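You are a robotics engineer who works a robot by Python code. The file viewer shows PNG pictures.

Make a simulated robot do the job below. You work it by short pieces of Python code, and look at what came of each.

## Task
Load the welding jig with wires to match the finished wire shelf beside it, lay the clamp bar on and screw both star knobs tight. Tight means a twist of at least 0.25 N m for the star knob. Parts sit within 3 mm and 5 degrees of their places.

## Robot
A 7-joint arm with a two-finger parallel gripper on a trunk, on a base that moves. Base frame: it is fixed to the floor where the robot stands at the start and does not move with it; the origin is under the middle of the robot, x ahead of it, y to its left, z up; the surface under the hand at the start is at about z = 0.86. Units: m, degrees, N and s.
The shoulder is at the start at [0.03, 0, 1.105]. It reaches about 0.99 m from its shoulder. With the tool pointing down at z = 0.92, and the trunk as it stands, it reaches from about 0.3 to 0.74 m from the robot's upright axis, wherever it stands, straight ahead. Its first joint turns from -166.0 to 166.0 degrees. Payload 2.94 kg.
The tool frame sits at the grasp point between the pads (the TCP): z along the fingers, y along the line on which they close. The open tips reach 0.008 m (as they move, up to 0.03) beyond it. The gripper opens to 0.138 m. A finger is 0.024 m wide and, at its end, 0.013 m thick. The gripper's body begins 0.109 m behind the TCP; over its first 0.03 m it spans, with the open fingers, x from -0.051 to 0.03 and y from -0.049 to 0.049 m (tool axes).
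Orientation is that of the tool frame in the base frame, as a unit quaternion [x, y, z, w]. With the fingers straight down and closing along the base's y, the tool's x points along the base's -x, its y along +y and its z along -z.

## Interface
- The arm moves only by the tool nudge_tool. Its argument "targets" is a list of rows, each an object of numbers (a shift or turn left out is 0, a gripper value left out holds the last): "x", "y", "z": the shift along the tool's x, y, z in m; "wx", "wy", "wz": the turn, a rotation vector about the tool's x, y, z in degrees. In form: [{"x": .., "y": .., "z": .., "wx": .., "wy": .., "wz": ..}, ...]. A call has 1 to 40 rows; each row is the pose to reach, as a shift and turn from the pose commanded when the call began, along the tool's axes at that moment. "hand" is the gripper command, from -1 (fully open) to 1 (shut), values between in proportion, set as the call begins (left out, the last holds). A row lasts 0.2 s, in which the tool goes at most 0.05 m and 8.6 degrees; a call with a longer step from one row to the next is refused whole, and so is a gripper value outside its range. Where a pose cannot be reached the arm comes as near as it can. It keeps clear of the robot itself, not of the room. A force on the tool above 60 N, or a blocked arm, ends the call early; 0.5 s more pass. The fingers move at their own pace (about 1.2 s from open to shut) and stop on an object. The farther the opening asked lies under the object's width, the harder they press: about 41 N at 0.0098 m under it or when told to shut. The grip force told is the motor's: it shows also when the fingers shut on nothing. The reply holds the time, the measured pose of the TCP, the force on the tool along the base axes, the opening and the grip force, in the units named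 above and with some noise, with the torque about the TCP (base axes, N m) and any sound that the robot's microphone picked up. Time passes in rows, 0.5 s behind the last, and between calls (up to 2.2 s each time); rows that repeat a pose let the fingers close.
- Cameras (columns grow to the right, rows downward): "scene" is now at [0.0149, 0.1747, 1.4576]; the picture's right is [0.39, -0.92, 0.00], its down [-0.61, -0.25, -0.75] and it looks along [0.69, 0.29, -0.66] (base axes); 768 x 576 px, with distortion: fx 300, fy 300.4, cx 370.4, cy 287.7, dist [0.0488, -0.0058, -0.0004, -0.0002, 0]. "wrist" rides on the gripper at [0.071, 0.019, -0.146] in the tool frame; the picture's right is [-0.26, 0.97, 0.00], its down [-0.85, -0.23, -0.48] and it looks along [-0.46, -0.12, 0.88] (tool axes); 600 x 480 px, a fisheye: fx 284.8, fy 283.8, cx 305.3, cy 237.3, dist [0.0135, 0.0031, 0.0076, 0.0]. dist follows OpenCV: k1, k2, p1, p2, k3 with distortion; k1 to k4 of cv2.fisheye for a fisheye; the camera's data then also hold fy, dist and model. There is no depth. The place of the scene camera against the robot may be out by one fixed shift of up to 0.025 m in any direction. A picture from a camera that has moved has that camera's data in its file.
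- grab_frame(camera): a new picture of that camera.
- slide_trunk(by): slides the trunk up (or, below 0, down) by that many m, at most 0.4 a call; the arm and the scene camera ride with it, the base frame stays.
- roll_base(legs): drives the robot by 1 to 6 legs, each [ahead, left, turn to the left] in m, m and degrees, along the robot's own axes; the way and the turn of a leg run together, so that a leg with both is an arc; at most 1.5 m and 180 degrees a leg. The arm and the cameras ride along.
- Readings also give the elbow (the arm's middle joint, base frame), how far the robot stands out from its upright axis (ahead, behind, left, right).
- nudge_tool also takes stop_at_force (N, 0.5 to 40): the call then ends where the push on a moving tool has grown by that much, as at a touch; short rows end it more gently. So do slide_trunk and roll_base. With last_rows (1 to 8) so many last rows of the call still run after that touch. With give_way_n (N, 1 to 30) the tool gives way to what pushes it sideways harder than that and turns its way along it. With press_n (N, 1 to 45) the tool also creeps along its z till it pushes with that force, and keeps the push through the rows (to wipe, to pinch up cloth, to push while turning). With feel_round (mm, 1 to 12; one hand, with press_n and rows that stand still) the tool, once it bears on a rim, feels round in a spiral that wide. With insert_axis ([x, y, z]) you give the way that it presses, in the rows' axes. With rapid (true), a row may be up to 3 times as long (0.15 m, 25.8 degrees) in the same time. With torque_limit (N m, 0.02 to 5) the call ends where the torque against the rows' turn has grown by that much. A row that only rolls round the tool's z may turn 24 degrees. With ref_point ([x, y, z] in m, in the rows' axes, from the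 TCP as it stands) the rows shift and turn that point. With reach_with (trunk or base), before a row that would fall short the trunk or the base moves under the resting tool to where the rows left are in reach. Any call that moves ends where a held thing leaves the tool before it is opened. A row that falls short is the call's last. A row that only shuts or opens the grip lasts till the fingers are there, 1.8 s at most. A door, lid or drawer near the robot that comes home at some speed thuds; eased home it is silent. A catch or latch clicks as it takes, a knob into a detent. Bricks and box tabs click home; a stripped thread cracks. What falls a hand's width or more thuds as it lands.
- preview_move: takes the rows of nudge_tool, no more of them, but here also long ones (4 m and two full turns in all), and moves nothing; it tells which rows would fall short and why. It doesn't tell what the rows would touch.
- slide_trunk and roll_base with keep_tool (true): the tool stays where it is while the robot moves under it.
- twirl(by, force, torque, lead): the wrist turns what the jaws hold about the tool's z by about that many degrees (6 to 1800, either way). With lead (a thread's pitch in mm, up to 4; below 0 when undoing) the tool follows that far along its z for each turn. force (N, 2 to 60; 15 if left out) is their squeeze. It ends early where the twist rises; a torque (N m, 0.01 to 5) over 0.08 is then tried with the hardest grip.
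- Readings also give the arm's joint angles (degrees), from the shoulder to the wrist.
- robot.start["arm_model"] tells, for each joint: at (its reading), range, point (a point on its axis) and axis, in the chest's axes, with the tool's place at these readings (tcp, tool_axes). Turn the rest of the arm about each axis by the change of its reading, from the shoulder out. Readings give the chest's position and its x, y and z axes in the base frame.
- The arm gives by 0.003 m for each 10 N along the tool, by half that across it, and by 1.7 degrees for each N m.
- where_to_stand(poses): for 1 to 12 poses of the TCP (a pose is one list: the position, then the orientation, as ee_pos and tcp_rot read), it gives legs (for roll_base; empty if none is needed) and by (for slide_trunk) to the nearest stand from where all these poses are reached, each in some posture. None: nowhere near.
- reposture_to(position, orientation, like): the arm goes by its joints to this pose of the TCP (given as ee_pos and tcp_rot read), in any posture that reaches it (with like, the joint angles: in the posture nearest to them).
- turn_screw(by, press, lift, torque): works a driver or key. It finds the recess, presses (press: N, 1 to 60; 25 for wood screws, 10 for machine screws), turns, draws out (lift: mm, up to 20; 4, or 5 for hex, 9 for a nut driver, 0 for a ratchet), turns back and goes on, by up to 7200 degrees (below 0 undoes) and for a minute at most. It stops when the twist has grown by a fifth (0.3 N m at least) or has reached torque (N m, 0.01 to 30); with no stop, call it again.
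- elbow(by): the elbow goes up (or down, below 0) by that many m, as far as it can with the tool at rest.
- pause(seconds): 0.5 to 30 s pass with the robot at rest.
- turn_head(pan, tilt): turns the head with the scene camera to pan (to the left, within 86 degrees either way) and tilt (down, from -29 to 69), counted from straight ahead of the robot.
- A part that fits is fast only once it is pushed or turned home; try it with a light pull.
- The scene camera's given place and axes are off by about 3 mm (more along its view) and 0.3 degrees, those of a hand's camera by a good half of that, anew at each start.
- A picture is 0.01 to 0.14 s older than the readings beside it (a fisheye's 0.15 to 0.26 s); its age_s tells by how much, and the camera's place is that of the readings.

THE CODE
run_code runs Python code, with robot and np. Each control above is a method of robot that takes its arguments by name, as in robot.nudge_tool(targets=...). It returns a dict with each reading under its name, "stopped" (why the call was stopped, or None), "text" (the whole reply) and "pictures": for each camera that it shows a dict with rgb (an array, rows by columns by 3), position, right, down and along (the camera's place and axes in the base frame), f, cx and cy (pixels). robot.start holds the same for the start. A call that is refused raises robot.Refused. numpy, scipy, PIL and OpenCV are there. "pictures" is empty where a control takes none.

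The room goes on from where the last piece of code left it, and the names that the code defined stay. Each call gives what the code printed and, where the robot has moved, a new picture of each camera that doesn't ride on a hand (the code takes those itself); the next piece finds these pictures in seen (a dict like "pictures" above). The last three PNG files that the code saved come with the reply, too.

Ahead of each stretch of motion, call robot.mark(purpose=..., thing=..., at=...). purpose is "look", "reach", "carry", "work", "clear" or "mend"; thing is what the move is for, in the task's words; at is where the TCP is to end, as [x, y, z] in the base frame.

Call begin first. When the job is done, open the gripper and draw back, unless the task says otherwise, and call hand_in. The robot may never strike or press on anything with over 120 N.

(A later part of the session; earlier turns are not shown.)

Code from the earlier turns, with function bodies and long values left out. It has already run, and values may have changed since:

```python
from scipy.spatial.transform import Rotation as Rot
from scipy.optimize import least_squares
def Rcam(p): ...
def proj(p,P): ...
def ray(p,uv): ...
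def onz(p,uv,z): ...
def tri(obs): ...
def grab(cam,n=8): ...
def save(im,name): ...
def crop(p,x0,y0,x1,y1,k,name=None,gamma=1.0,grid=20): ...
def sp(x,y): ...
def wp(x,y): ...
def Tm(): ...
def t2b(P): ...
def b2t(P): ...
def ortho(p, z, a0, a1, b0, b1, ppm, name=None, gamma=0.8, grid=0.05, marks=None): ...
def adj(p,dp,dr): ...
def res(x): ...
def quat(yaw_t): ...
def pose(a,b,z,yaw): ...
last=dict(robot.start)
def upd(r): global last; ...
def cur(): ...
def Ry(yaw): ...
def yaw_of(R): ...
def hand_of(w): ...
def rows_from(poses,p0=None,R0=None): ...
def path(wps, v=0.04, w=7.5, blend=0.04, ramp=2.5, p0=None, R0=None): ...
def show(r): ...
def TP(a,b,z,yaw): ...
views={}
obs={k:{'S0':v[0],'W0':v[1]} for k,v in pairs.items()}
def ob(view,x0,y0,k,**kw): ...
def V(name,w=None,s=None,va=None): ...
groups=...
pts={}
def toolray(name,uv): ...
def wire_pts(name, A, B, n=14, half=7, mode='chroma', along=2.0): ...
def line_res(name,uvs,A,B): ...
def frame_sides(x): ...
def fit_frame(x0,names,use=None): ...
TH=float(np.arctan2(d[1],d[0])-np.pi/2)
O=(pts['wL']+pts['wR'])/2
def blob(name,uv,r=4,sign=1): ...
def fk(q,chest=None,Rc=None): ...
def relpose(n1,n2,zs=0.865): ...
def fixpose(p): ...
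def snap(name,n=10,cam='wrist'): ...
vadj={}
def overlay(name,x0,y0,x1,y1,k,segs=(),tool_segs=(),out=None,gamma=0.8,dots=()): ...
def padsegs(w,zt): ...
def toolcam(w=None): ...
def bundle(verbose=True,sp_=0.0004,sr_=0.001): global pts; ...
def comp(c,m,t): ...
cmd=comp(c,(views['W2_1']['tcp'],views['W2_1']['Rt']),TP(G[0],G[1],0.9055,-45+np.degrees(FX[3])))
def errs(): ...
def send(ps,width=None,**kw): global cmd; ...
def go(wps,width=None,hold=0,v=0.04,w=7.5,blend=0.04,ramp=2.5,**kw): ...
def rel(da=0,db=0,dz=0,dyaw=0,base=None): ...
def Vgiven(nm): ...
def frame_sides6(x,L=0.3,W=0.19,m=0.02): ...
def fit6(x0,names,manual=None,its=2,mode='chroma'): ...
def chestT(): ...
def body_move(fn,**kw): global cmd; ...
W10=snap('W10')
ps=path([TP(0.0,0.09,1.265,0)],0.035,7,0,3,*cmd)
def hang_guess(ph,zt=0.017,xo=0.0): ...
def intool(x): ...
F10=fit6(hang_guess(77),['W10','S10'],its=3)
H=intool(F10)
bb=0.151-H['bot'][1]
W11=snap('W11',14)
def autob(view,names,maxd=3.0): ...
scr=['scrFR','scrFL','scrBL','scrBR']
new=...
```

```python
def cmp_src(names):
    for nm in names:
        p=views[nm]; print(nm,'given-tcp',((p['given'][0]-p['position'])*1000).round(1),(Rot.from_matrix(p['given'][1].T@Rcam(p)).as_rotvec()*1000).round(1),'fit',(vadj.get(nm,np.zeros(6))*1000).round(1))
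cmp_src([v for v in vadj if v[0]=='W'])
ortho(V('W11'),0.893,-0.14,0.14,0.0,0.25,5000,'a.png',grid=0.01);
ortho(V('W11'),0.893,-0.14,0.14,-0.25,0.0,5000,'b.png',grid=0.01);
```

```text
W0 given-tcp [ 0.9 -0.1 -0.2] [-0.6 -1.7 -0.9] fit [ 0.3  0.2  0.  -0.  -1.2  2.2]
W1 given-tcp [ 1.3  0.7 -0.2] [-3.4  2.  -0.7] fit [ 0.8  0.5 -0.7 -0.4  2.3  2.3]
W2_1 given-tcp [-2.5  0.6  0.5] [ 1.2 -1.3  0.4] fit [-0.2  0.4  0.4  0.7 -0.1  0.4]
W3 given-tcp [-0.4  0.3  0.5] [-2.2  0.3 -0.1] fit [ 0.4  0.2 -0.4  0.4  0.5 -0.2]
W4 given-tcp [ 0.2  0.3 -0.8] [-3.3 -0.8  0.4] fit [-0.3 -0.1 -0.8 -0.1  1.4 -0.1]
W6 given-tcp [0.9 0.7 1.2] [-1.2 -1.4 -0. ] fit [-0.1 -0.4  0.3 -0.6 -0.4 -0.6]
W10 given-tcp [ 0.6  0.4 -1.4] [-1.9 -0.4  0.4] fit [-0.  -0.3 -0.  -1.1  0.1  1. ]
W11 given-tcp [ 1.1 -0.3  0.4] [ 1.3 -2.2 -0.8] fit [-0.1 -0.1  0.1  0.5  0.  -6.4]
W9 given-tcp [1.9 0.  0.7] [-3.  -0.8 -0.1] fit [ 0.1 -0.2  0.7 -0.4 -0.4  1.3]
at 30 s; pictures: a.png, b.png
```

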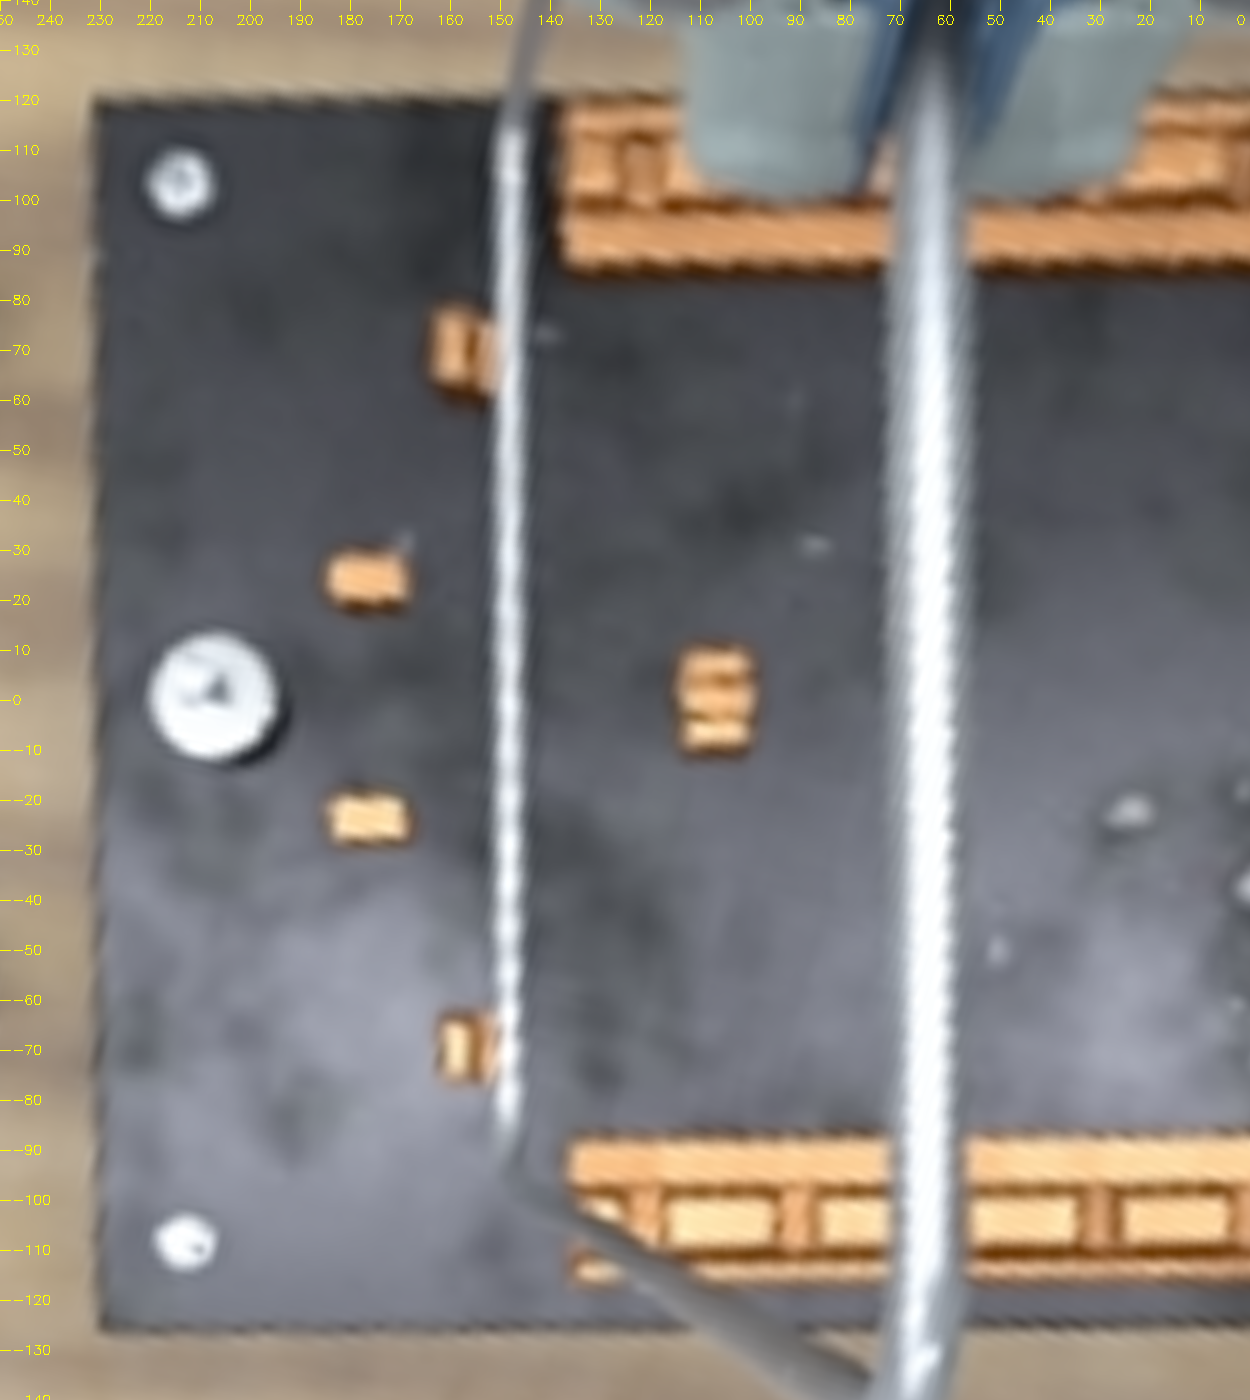

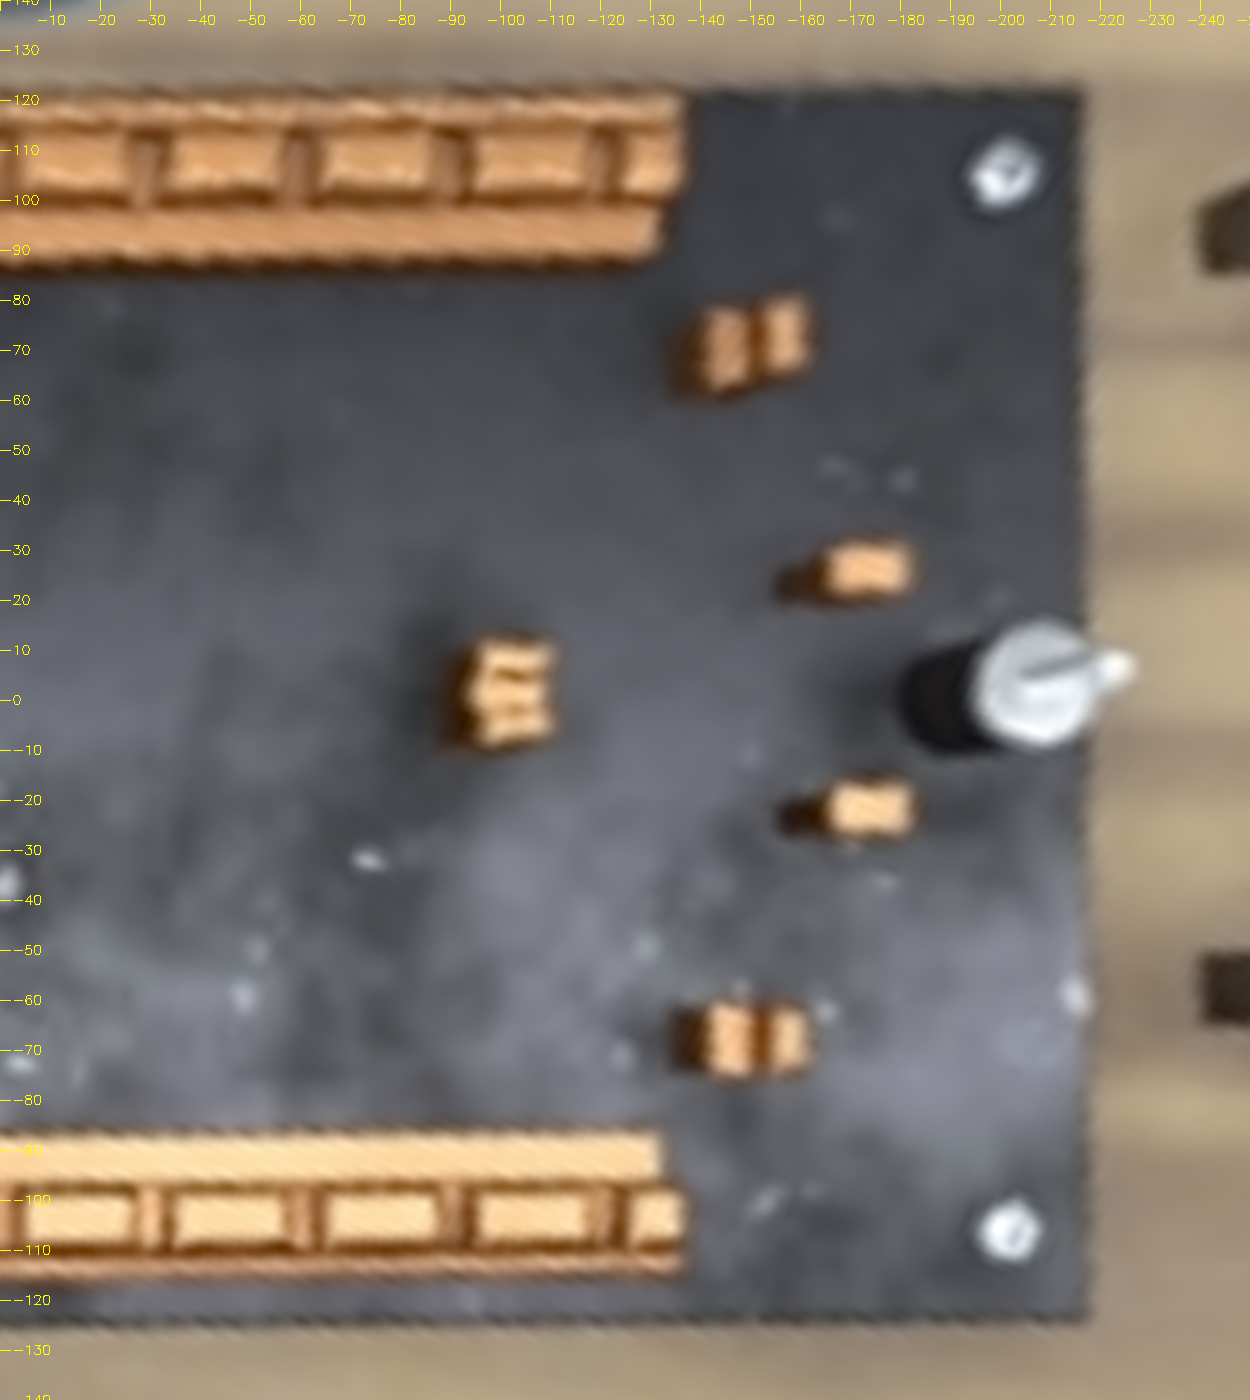

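```python
def recenter():
    global TH,O
    d=pts['scrFL']-pts['scrFR']+pts['scrBL']-pts['scrBR']+pts['wL']-pts['wR']+0.8*(pts['pL1']+pts['pL2']-pts['pR1']-pts['pR2'])
    TH=float(np.arctan2(d[1],d[0])-np.pi/2); O=np.mean([pts[k] for k in scr+['wL','wR','pL1','pL2','pR1','pR2']],0); O[2]=0
    print('TH',np.degrees(TH),O)
recenter()
def fit6b(x0,names,modes,its=3):
    x=np.array(x0,float)
    for it in range(its):
        M={}
        for v in names:
            for k,s in frame_sides6(x).items():
                md=modes.get((v,k))
                if md:
                    m=wire_pts(v,*s,n=24,half=md[1],mode=md[0])
                    if len(m)>2: M[(v,k)]=m
        f=lambda x:np.concatenate([line_res(v,np.array([q[0] for q in m]),*frame_sides6(x)[k]) for (v,k),m in M.items()])
        x=least_squares(f,x,loss='cauchy',f_scale=0.3,x_scale=0.001).x
    print({k:(len(m),round(float(np.median(line_res(k[0],np.array([q[0] for q in m]),*frame_sides6(x)[k[1]]))),2)) for k,m in M.items()})
    R=Rot.from_rotvec(x[3:6])
    print('corners',[((x[:3]+R.apply([a*0.15,b*0.095,0]))*1000).round(1).tolist() for a,b in ((-1,-1),(-1,1),(1,1),(1,-1))])
    return x
md={('W11','near'):('gray',11),('W11','far'):('gray',5),('W11','left'):('gray',6),('S11','far'):('gray',4),('S11','left'):('gray',4),('S11','right'):('chroma',4),('S11','near'):('gray',4)}
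F11=fit6b(hang_guess(82.3,0.014),['W11','S11'],md); H=intool(F11)
overlay('W11',240,45,380,335,5,frame_sides6(F11).values(),(),'a.png',0.8)
overlay('S11',240,215,340,410,7,frame_sides6(F11).values(),(),'b.png',0.8);
```

```text
TH 16.91607361666328 [0.4006942  0.39173337 0.        ]
{('W11', 'near'): (17, -0.03), ('W11', 'far'): (24, 0.03), ('W11', 'left'): (10, 4.55), ('S11', 'near'): (8, 0.15), ('S11', 'far'): (22, -0.13), ('S11', 'left'): (8, 0.04), ('S11', 'right'): (10, 0.28)}
corners [[95.8, 104.6, 1242.2], [-94.2, 105.5, 1238.9], [-88.9, 144.8, 941.6], [101.1, 143.9, 944.8]]
{'top': [0.1, -0.4, 11.6], 'bot': [-5.7, 38.3, 309.1], 'dir': [999.8, 4.6, 18.9]} hang 82.6
at 30 s; pictures: a.png, b.png
```

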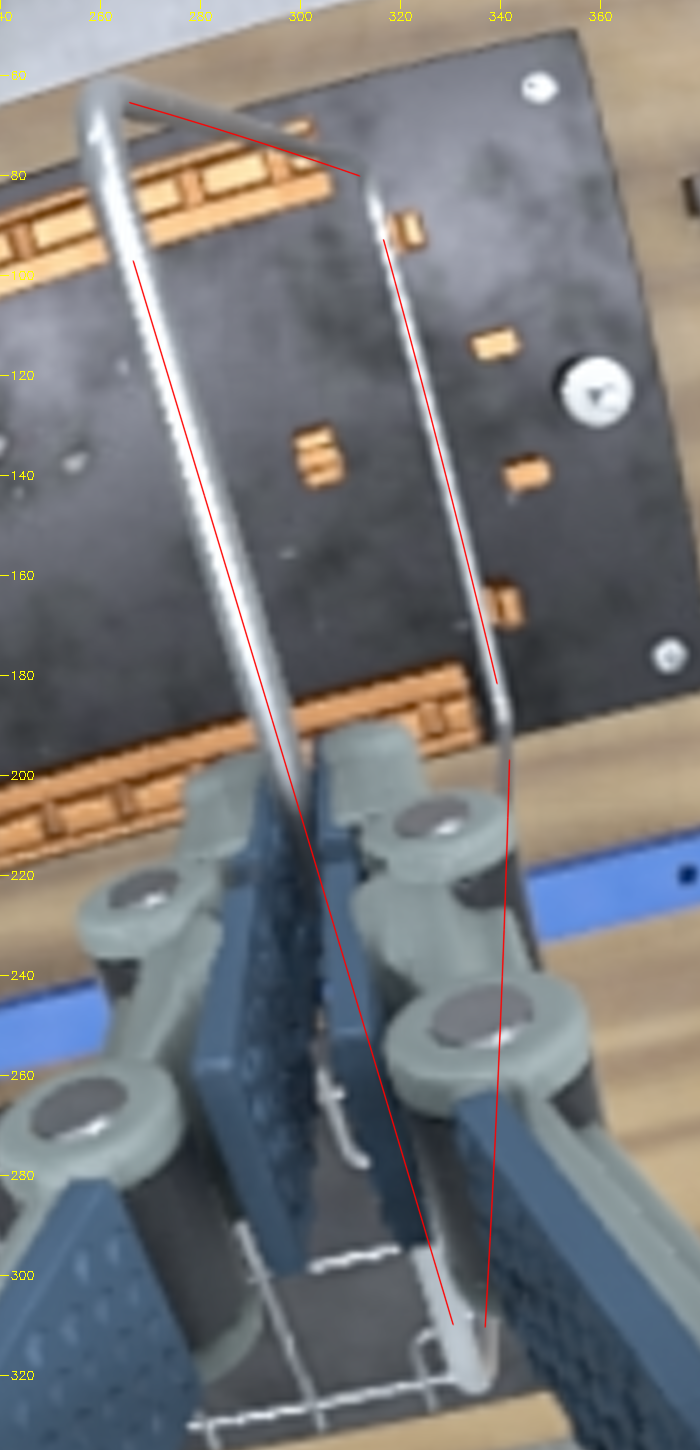

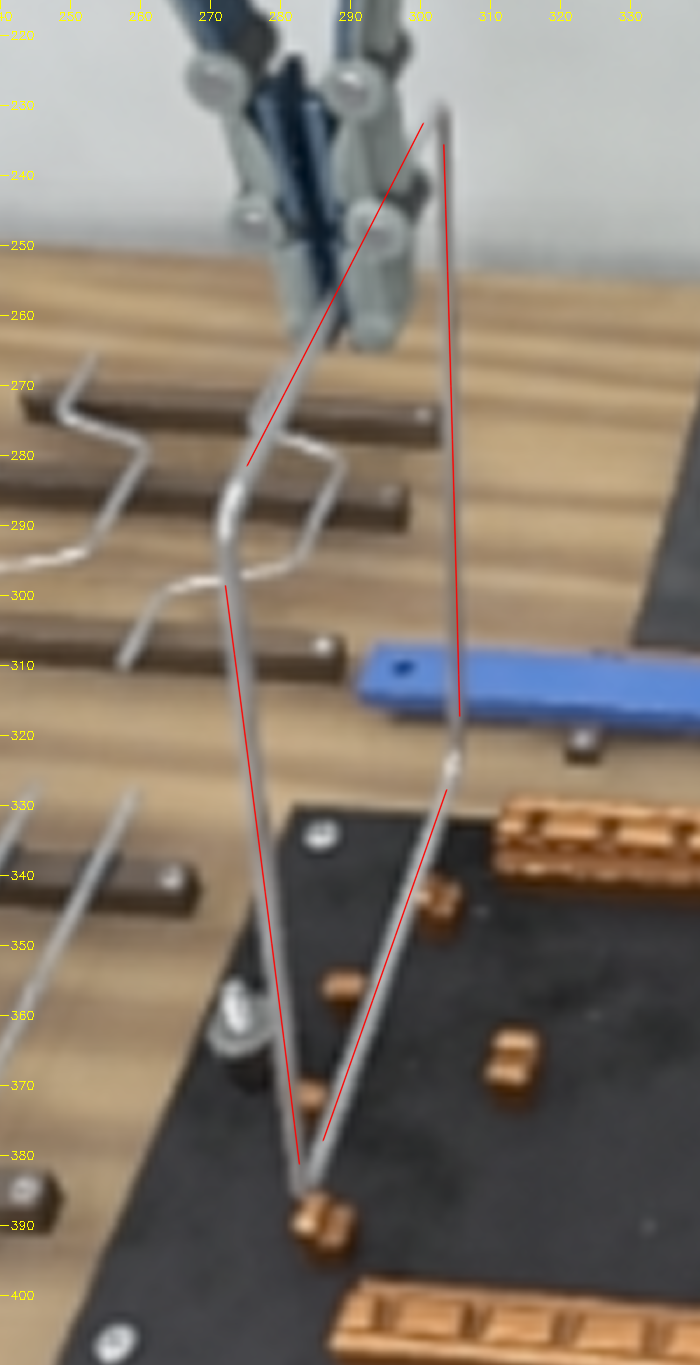

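```python
a=crop(views['W11'],250,52,330,100,14,None,0.9,5); b=crop(views['W11'],315,165,355,213,14,None,0.9,5)
save(np.hstack([a,b]),'a.png')
a=crop(views['W10'],250,52,330,100,14,None,0.9,5); b=crop(views['W10'],315,165,355,213,14,None,0.9,5)
save(np.hstack([a,b]),'b.png')
```

```text
at 30 s; pictures: a.png, b.png
```

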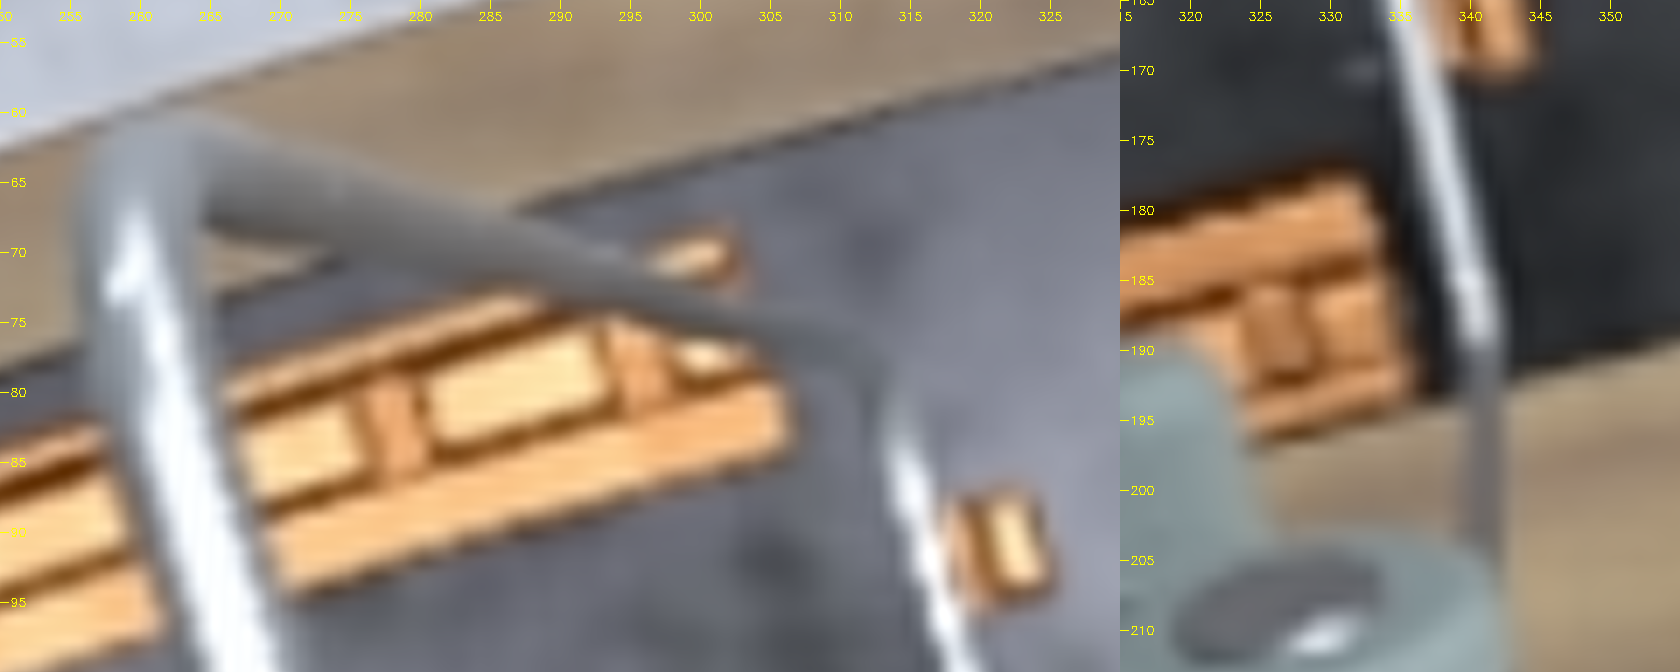

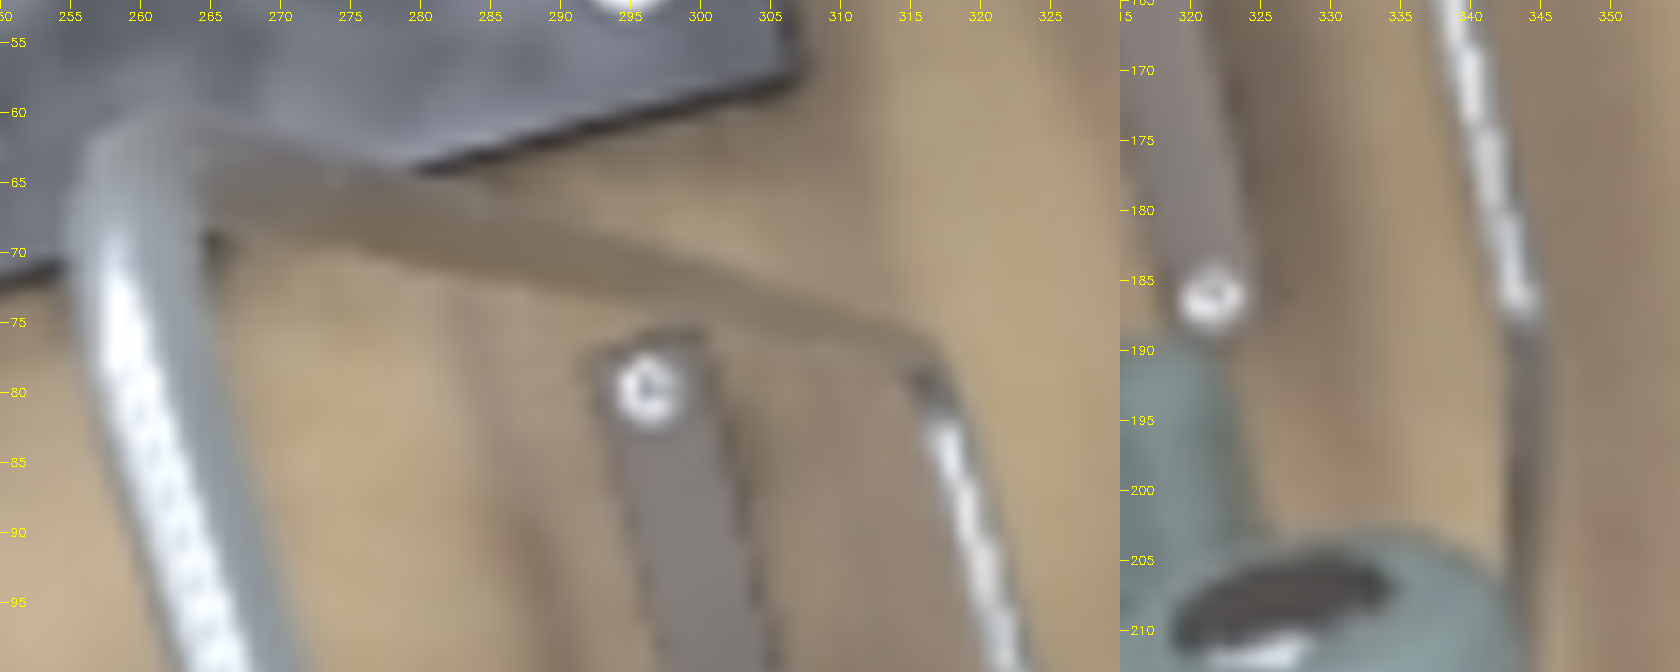

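```python
def fit6b(x0,names,modes,manual={},its=3,prior=None):
    x=np.array(x0,float)
    for it in range(its):
        M={k:np.array(u,float) for k,u in manual.items()}
        for v in names:
            for k,s in frame_sides6(x).items():
                md=modes.get((v,k))
                if md:
                    m=wire_pts(v,*s,n=14,half=md[1],mode=md[0])
                    if len(m)>2: M[(v,k)]=np.array([q[0] for q in m])
        f=lambda x:np.concatenate([line_res(v,m,*frame_sides6(x)[k])*(2 if (v,k) in manual else 0.6 if v[0]=='S' else 1) for (v,k),m in M.items()]+([np.atleast_1d(prior(x))] if prior else []))
        x=least_squares(f,x,loss='soft_l1',f_scale=0.3,x_scale=0.001).x
    print({k:(len(m),round(float(np.median(line_res(k[0],m,*frame_sides6(x)[k[1]]))),2)) for k,m in M.items()})
    R=Rot.from_rotvec(x[3:6])
    print('corners',[((x[:3]+R.apply([a*0.15,b*0.095,0]))*1000).round(1).tolist() for a,b in ((-1,-1),(-1,1),(1,1),(1,-1))])
    return x
md.pop(('W11','left'))
man={('W11','left'):[(270,66.0),(285,70.0),(297,73.6),(308,76.9)],('W11','right'):[(341.0,195),(340.9,201)]}
F11=fit6b(hang_guess(82.3,0.014),['W11','S11'],md,man); H=intool(F11)
overlay('W11',240,45,380,335,5,frame_sides6(F11).values(),(),'a.png',0.8)
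overlay('S11',240,215,340,410,7,frame_sides6(F11).values(),(),'b.png',0.8);
print(b2t(cmd[0]),yaw_of(cmd[1]))
```

```text
{('W11', 'left'): (4, 0.01), ('W11', 'right'): (2, -0.06), ('W11', 'near'): (11, -0.01), ('W11', 'far'): (14, 0.01), ('S11', 'near'): (6, -0.02), ('S11', 'far'): (13, -0.0), ('S11', 'left'): (4, -0.35), ('S11', 'right'): (5, 0.24)}
corners [[95.7, 104.1, 1239.9], [-94.3, 105.5, 1238.8], [-92.3, 145.1, 941.4], [97.7, 143.8, 942.5]]
{'top': [0.2, -0.6, 12.9], 'bot': [-2.3, 38.4, 310.3], 'dir': [999.9, 7.1, 7.6]} hang 82.54
[0.00006524 0.10497096 1.252     ] -0.2263998914573051
at 30 s; pictures: a.png, b.png
```

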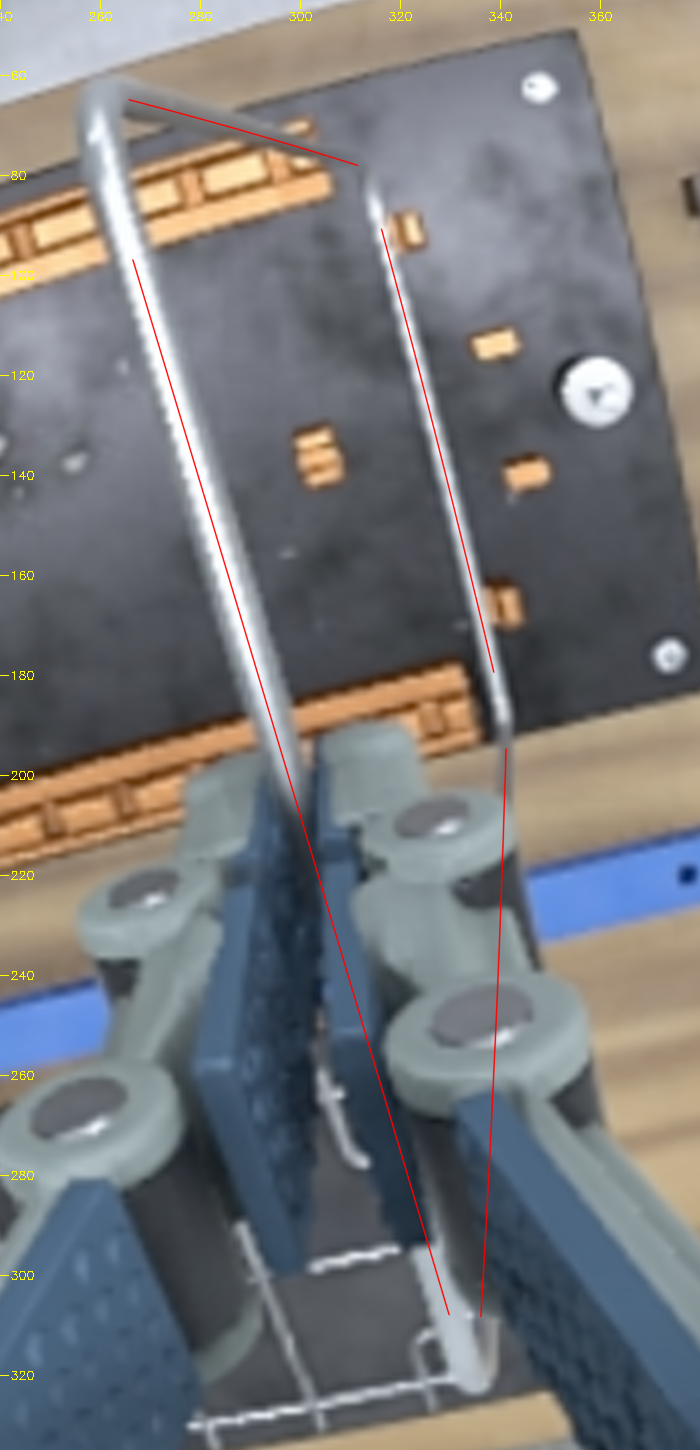

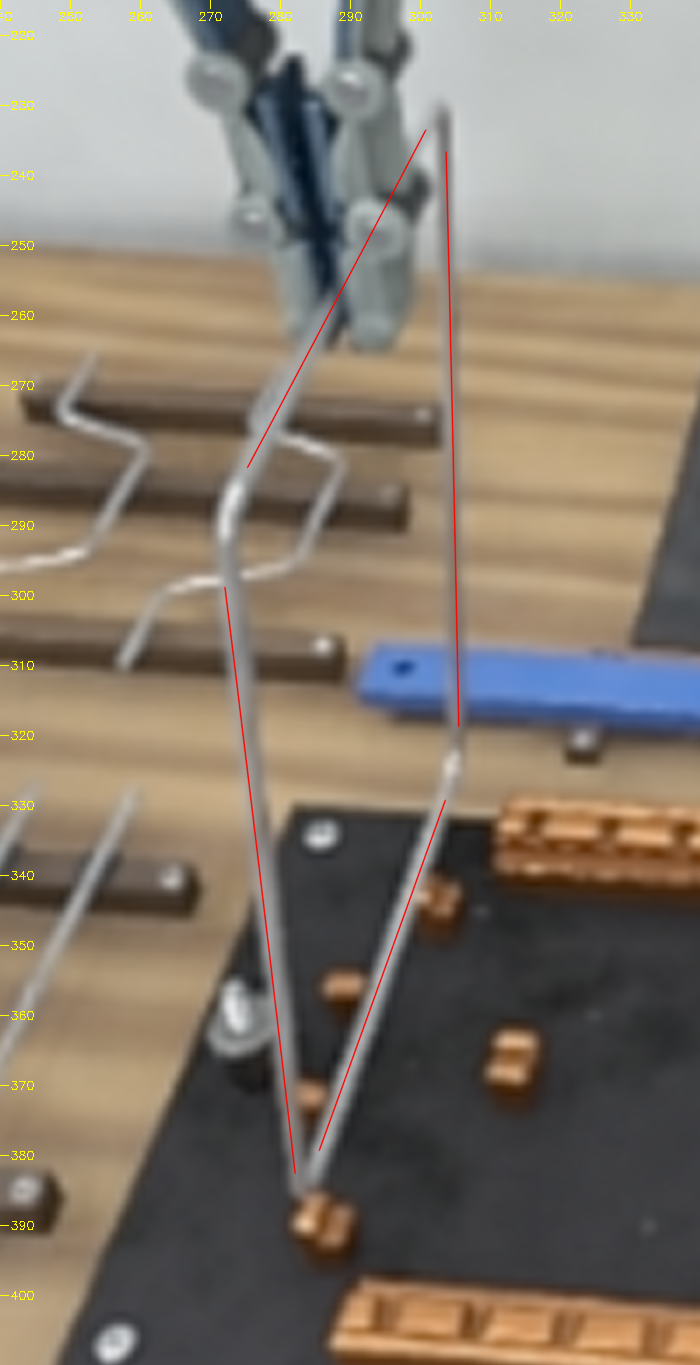

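```python
def localize(view,names,maxd=4.0,sp_=0.0015,sr_=0.004,quiet=False):
    vadj[view]=np.zeros(6)
    for md_ in (maxd,1.5):
        for k in names: obs.setdefault(k,{}).pop(view,None)
        import io,contextlib
        with contextlib.redirect_stdout(io.StringIO()): autob(view,names,md_)
        ks=[k for k in names if view in obs[k]]
        P=np.array([pts[k] for k in ks]); U=np.array([obs[k][view] for k in ks])
        s=least_squares(lambda x:np.r_[(proj(V(view,va=x),P)-U).ravel()/0.3,x[:3]/sp_,x[3:]/sr_],vadj[view],x_scale=0.001,loss='soft_l1',f_scale=1.5); vadj[view]=s.x
    e=proj(V(view),P)-U
    if not quiet: print(view,ks,'rms %.2f'%np.sqrt((e**2).mean()),'adj',(vadj[view][:3]@Tm()*1000).round(1),(vadj[view][3:]@Tm()*1000).round(1))
def twist(pose,dp=(0,0,0),rv=(0,0,0),about=None):
    D=Rot.from_rotvec(Tm()@np.radians(rv)); c=pose[0] if about is None else about
    return (c+D.apply(pose[0]-c)+Tm()@np.array(dp),D*pose[1])
t=twist(cmd,(-0.0007,0.0042,-0.038),(0,0.33,0.4))
r=go([t],hold=3,v=0.014,ramp=2)
W12=snap('W12',14); S12=snap('S12',4,'scene')
JP=scr+['holeL','holeR','spot','spot2','spot3','pL1','pL2','wL','ws1','ws2','ws3','hs1','fs1','fs3']
localize('W12',JP)
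ortho(V('W12'),0.900,-0.12,0.13,0.09,0.22,5500,'a.png',grid=0.01,marks=[(a,0.15) for a in (-0.095,-0.07,0,0.07,0.095)]);
crop(S12,255,320,335,410,10,'b.png',0.8);
```

```text
t 31.6 T [  -0.   109.6 1214.9] yaw -0.12 lean [-0.1   0.13] F [-0.3, 0.5, -0.6] M [0.0, -0.01, -0.01] w 0.0043 g 38.7 q [-40.5, 40.9, 31.1, 55.6, -19.6, 87.9, 48.9] stop None
   | mean force: [-0.43, 0.28, -1.33]
   | joints allow a turn about the tool's z of: [130.0, -230.0]
   err [0.6 0.4 0.9] [ 0.13 -0.23 -0.29]
W12 ['scrFR', 'scrFL', 'scrBL', 'scrBR', 'holeL', 'holeR', 'spot', 'spot2', 'spot3', 'pL1', 'pL2', 'wL', 'ws1', 'ws2', 'ws3', 'hs1', 'fs1', 'fs3'] rms 0.22 adj [-1.2 -0.3 -0.7] [ 0.2 -1.2  3.7]
at 32 s; pictures: scene, a.png, b.png
```

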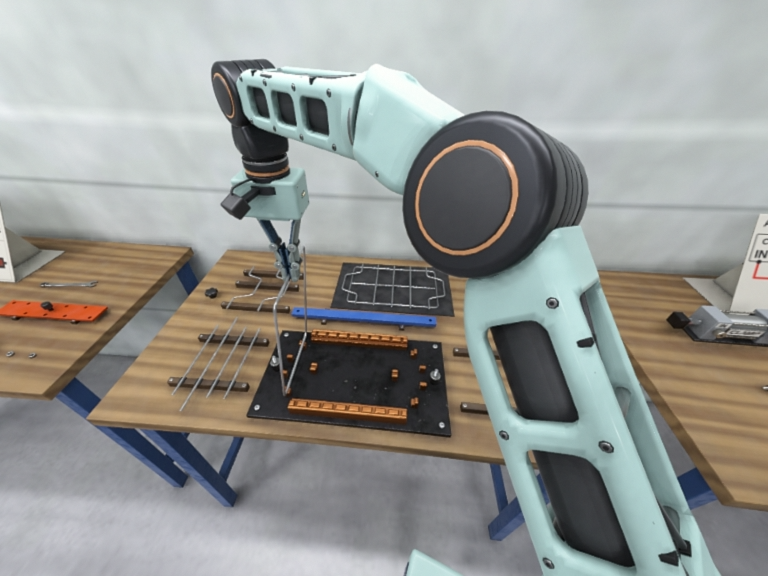

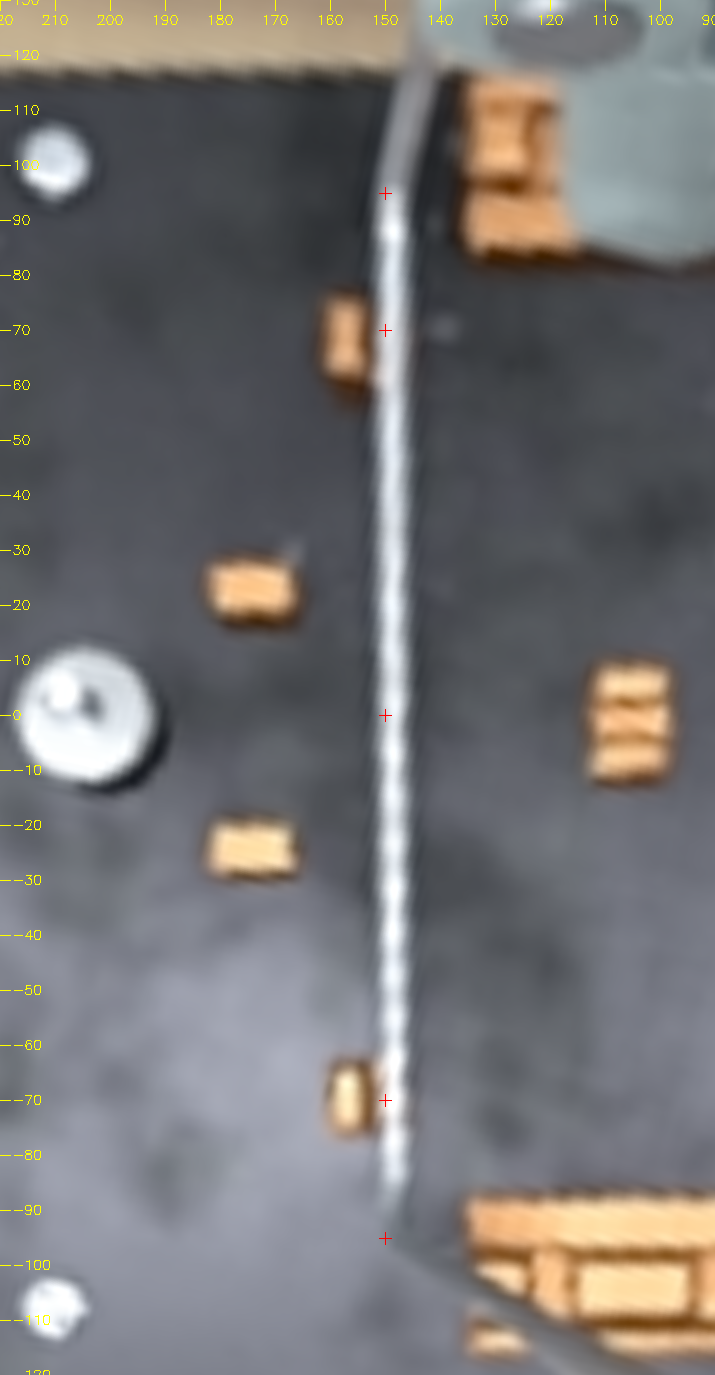

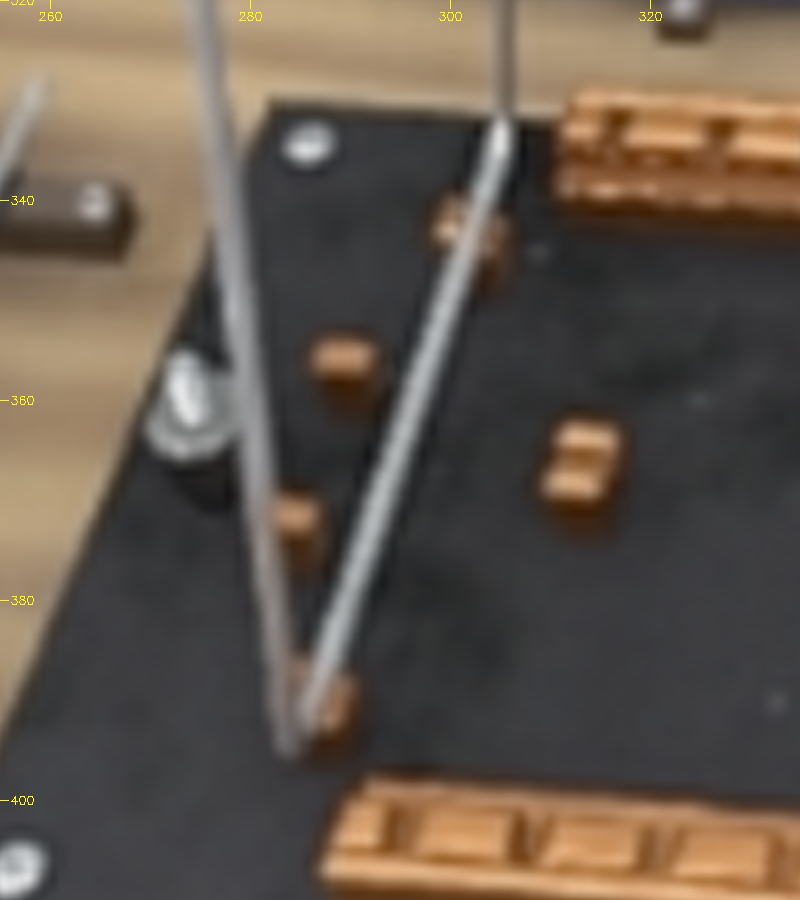

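```python
r=go([rel(db=0.0006,dz=-0.0128)],hold=3,v=0.005,ramp=1)
W13=snap('W13',14); S13=snap('S13',4,'scene')
localize('W13',JP)
ortho(V('W13'),0.893,-0.12,0.13,0.09,0.22,5500,'a.png',grid=0.01,marks=[(a,0.15) for a in (-0.095,-0.07,0,0.07,0.095)]);
crop(S13,255,320,335,410,10,'b.png',0.8);
```

```text
t 33.1 T [   0.7  109.3 1203. ] yaw -0.12 lean [-0.1   0.13] F [0.6, 0.0, -1.7] M [0.0, -0.02, -0.03] w 0.0043 g 38.3 q [-40.2, 41.1, 30.9, 57.5, -19.6, 86.0, 49.1] stop None
   | mean force: [0.05, 0.09, -1.39]
   | joints allow a turn about the tool's z of: [130.0, -240.0]
   err [ 1.4 -0.5  1.8] [ 0.13 -0.23 -0.29]
W13 ['scrFR', 'scrFL', 'scrBL', 'scrBR', 'holeL', 'holeR', 'spot', 'spot2', 'spot3', 'pL1', 'pL2', 'wL', 'ws1', 'ws2', 'ws3', 'hs1', 'fs1', 'fs3'] rms 0.20 adj [-1.  -0.  -0.9] [1.  0.1 3.4]
at 33 s; pictures: scene, a.png, b.png
```

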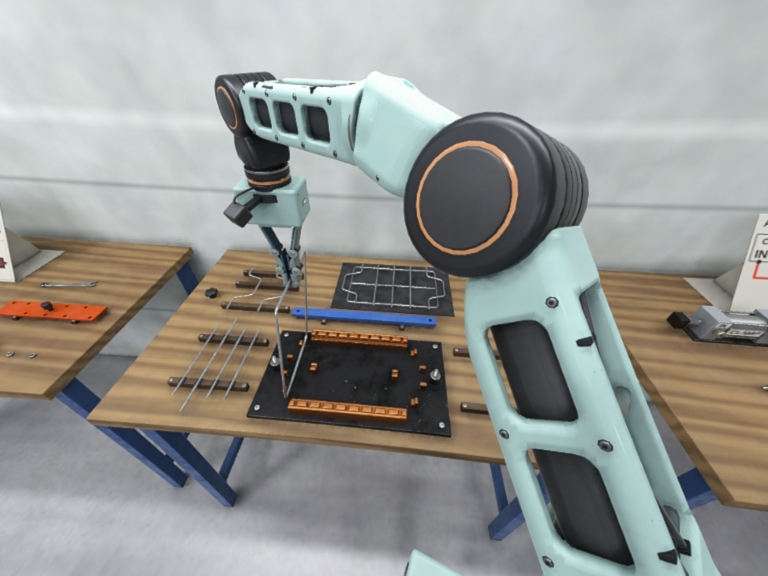

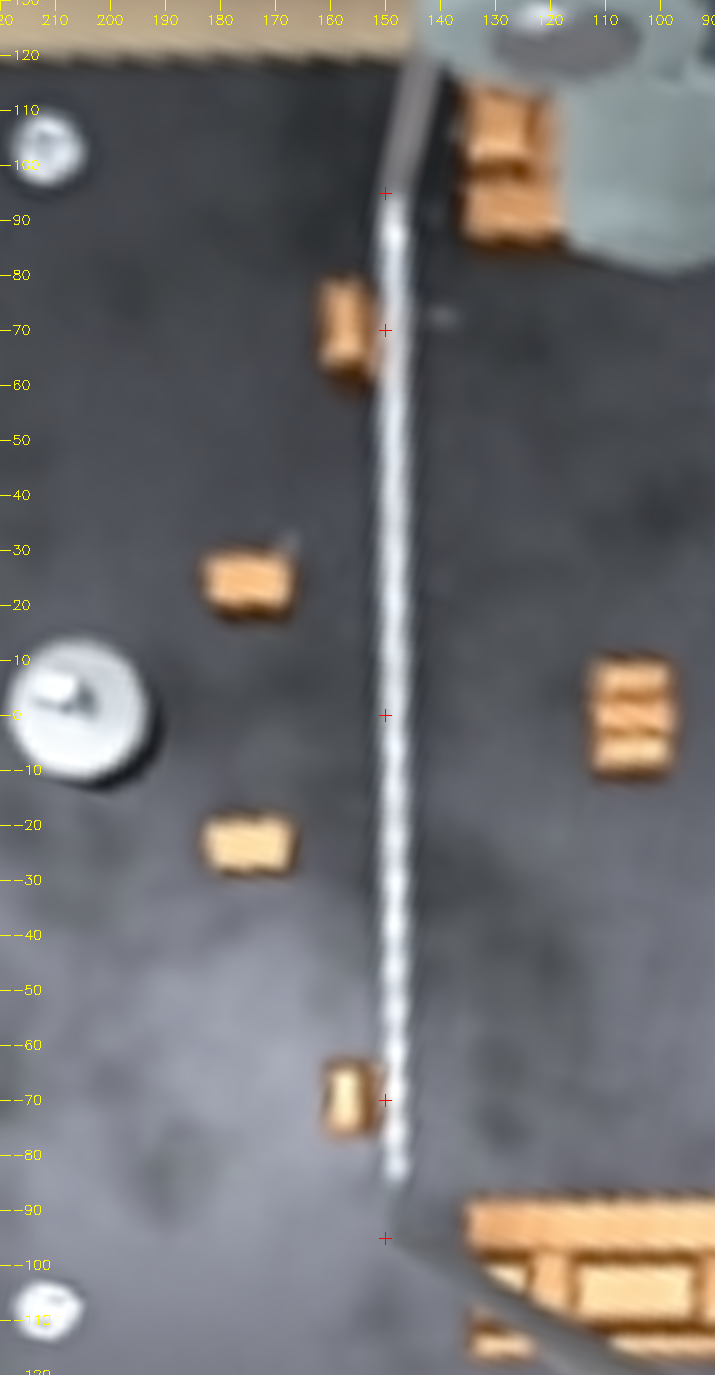

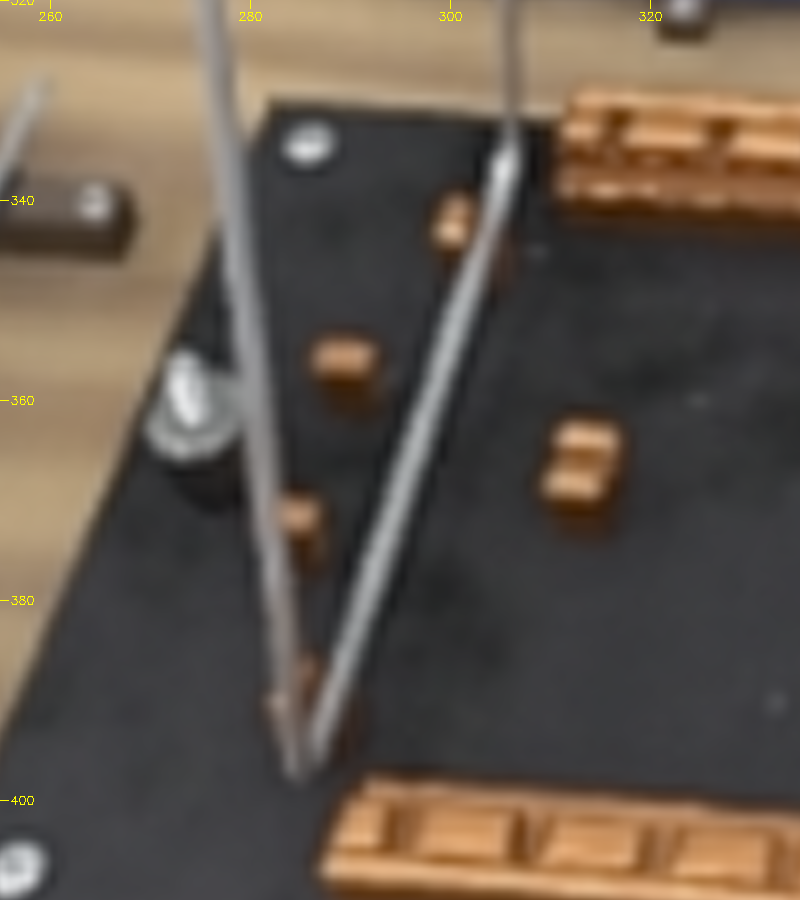

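```python
c0=cmd
ps=[rel(db=0.0012,dz=-0.0008*(i+1)) for i in range(8)]
r=send(ps,stop_at_force=3.0)
W14=snap('W14',14); S14=snap('S14',4,'scene')
localize('W14',JP)
ortho(V('W14'),0.892,-0.12,0.13,0.09,0.22,5500,'a.png',grid=0.01,marks=[(a,0.15) for a in (-0.095,-0.07,0,0.07,0.095)]);
crop(S14,255,320,335,410,10,'b.png',0.8);
```

```text
t 34.9 T [   0.   111.7 1200.1] yaw -0.12 lean [0.02 0.11] F [0.7, 0.5, 0.7] M [0.04, -0.05, 0.01] w 0.0043 g 39.0 q [-40.4, 41.1, 30.8, 57.7, -19.7, 85.6, 49.3] stop stopped in row 6: the force on the tool changed by as much as was asked; the commanded pose now lies on the row's line, as far along as the tool got
   | joints allow a turn about the tool's z of: [130.0, -240.0]
   | stopped in row 6: the force on the tool changed by as much as was asked; the commanded pose now lies on the row's line, as far along as the tool got
   err [0. 0. 0.] [0. 0. 0.]
W14 ['scrFR', 'scrFL', 'scrBL', 'scrBR', 'holeL', 'holeR', 'spot', 'spot2', 'spot3', 'pL1', 'pL2', 'wL', 'ws1', 'ws2', 'ws3', 'hs1', 'fs1', 'fs3'] rms 0.20 adj [-1.  -0.6  0. ] [ 1.  -1.3  3.5]
at 35 s; pictures: scene, a.png, b.png
```

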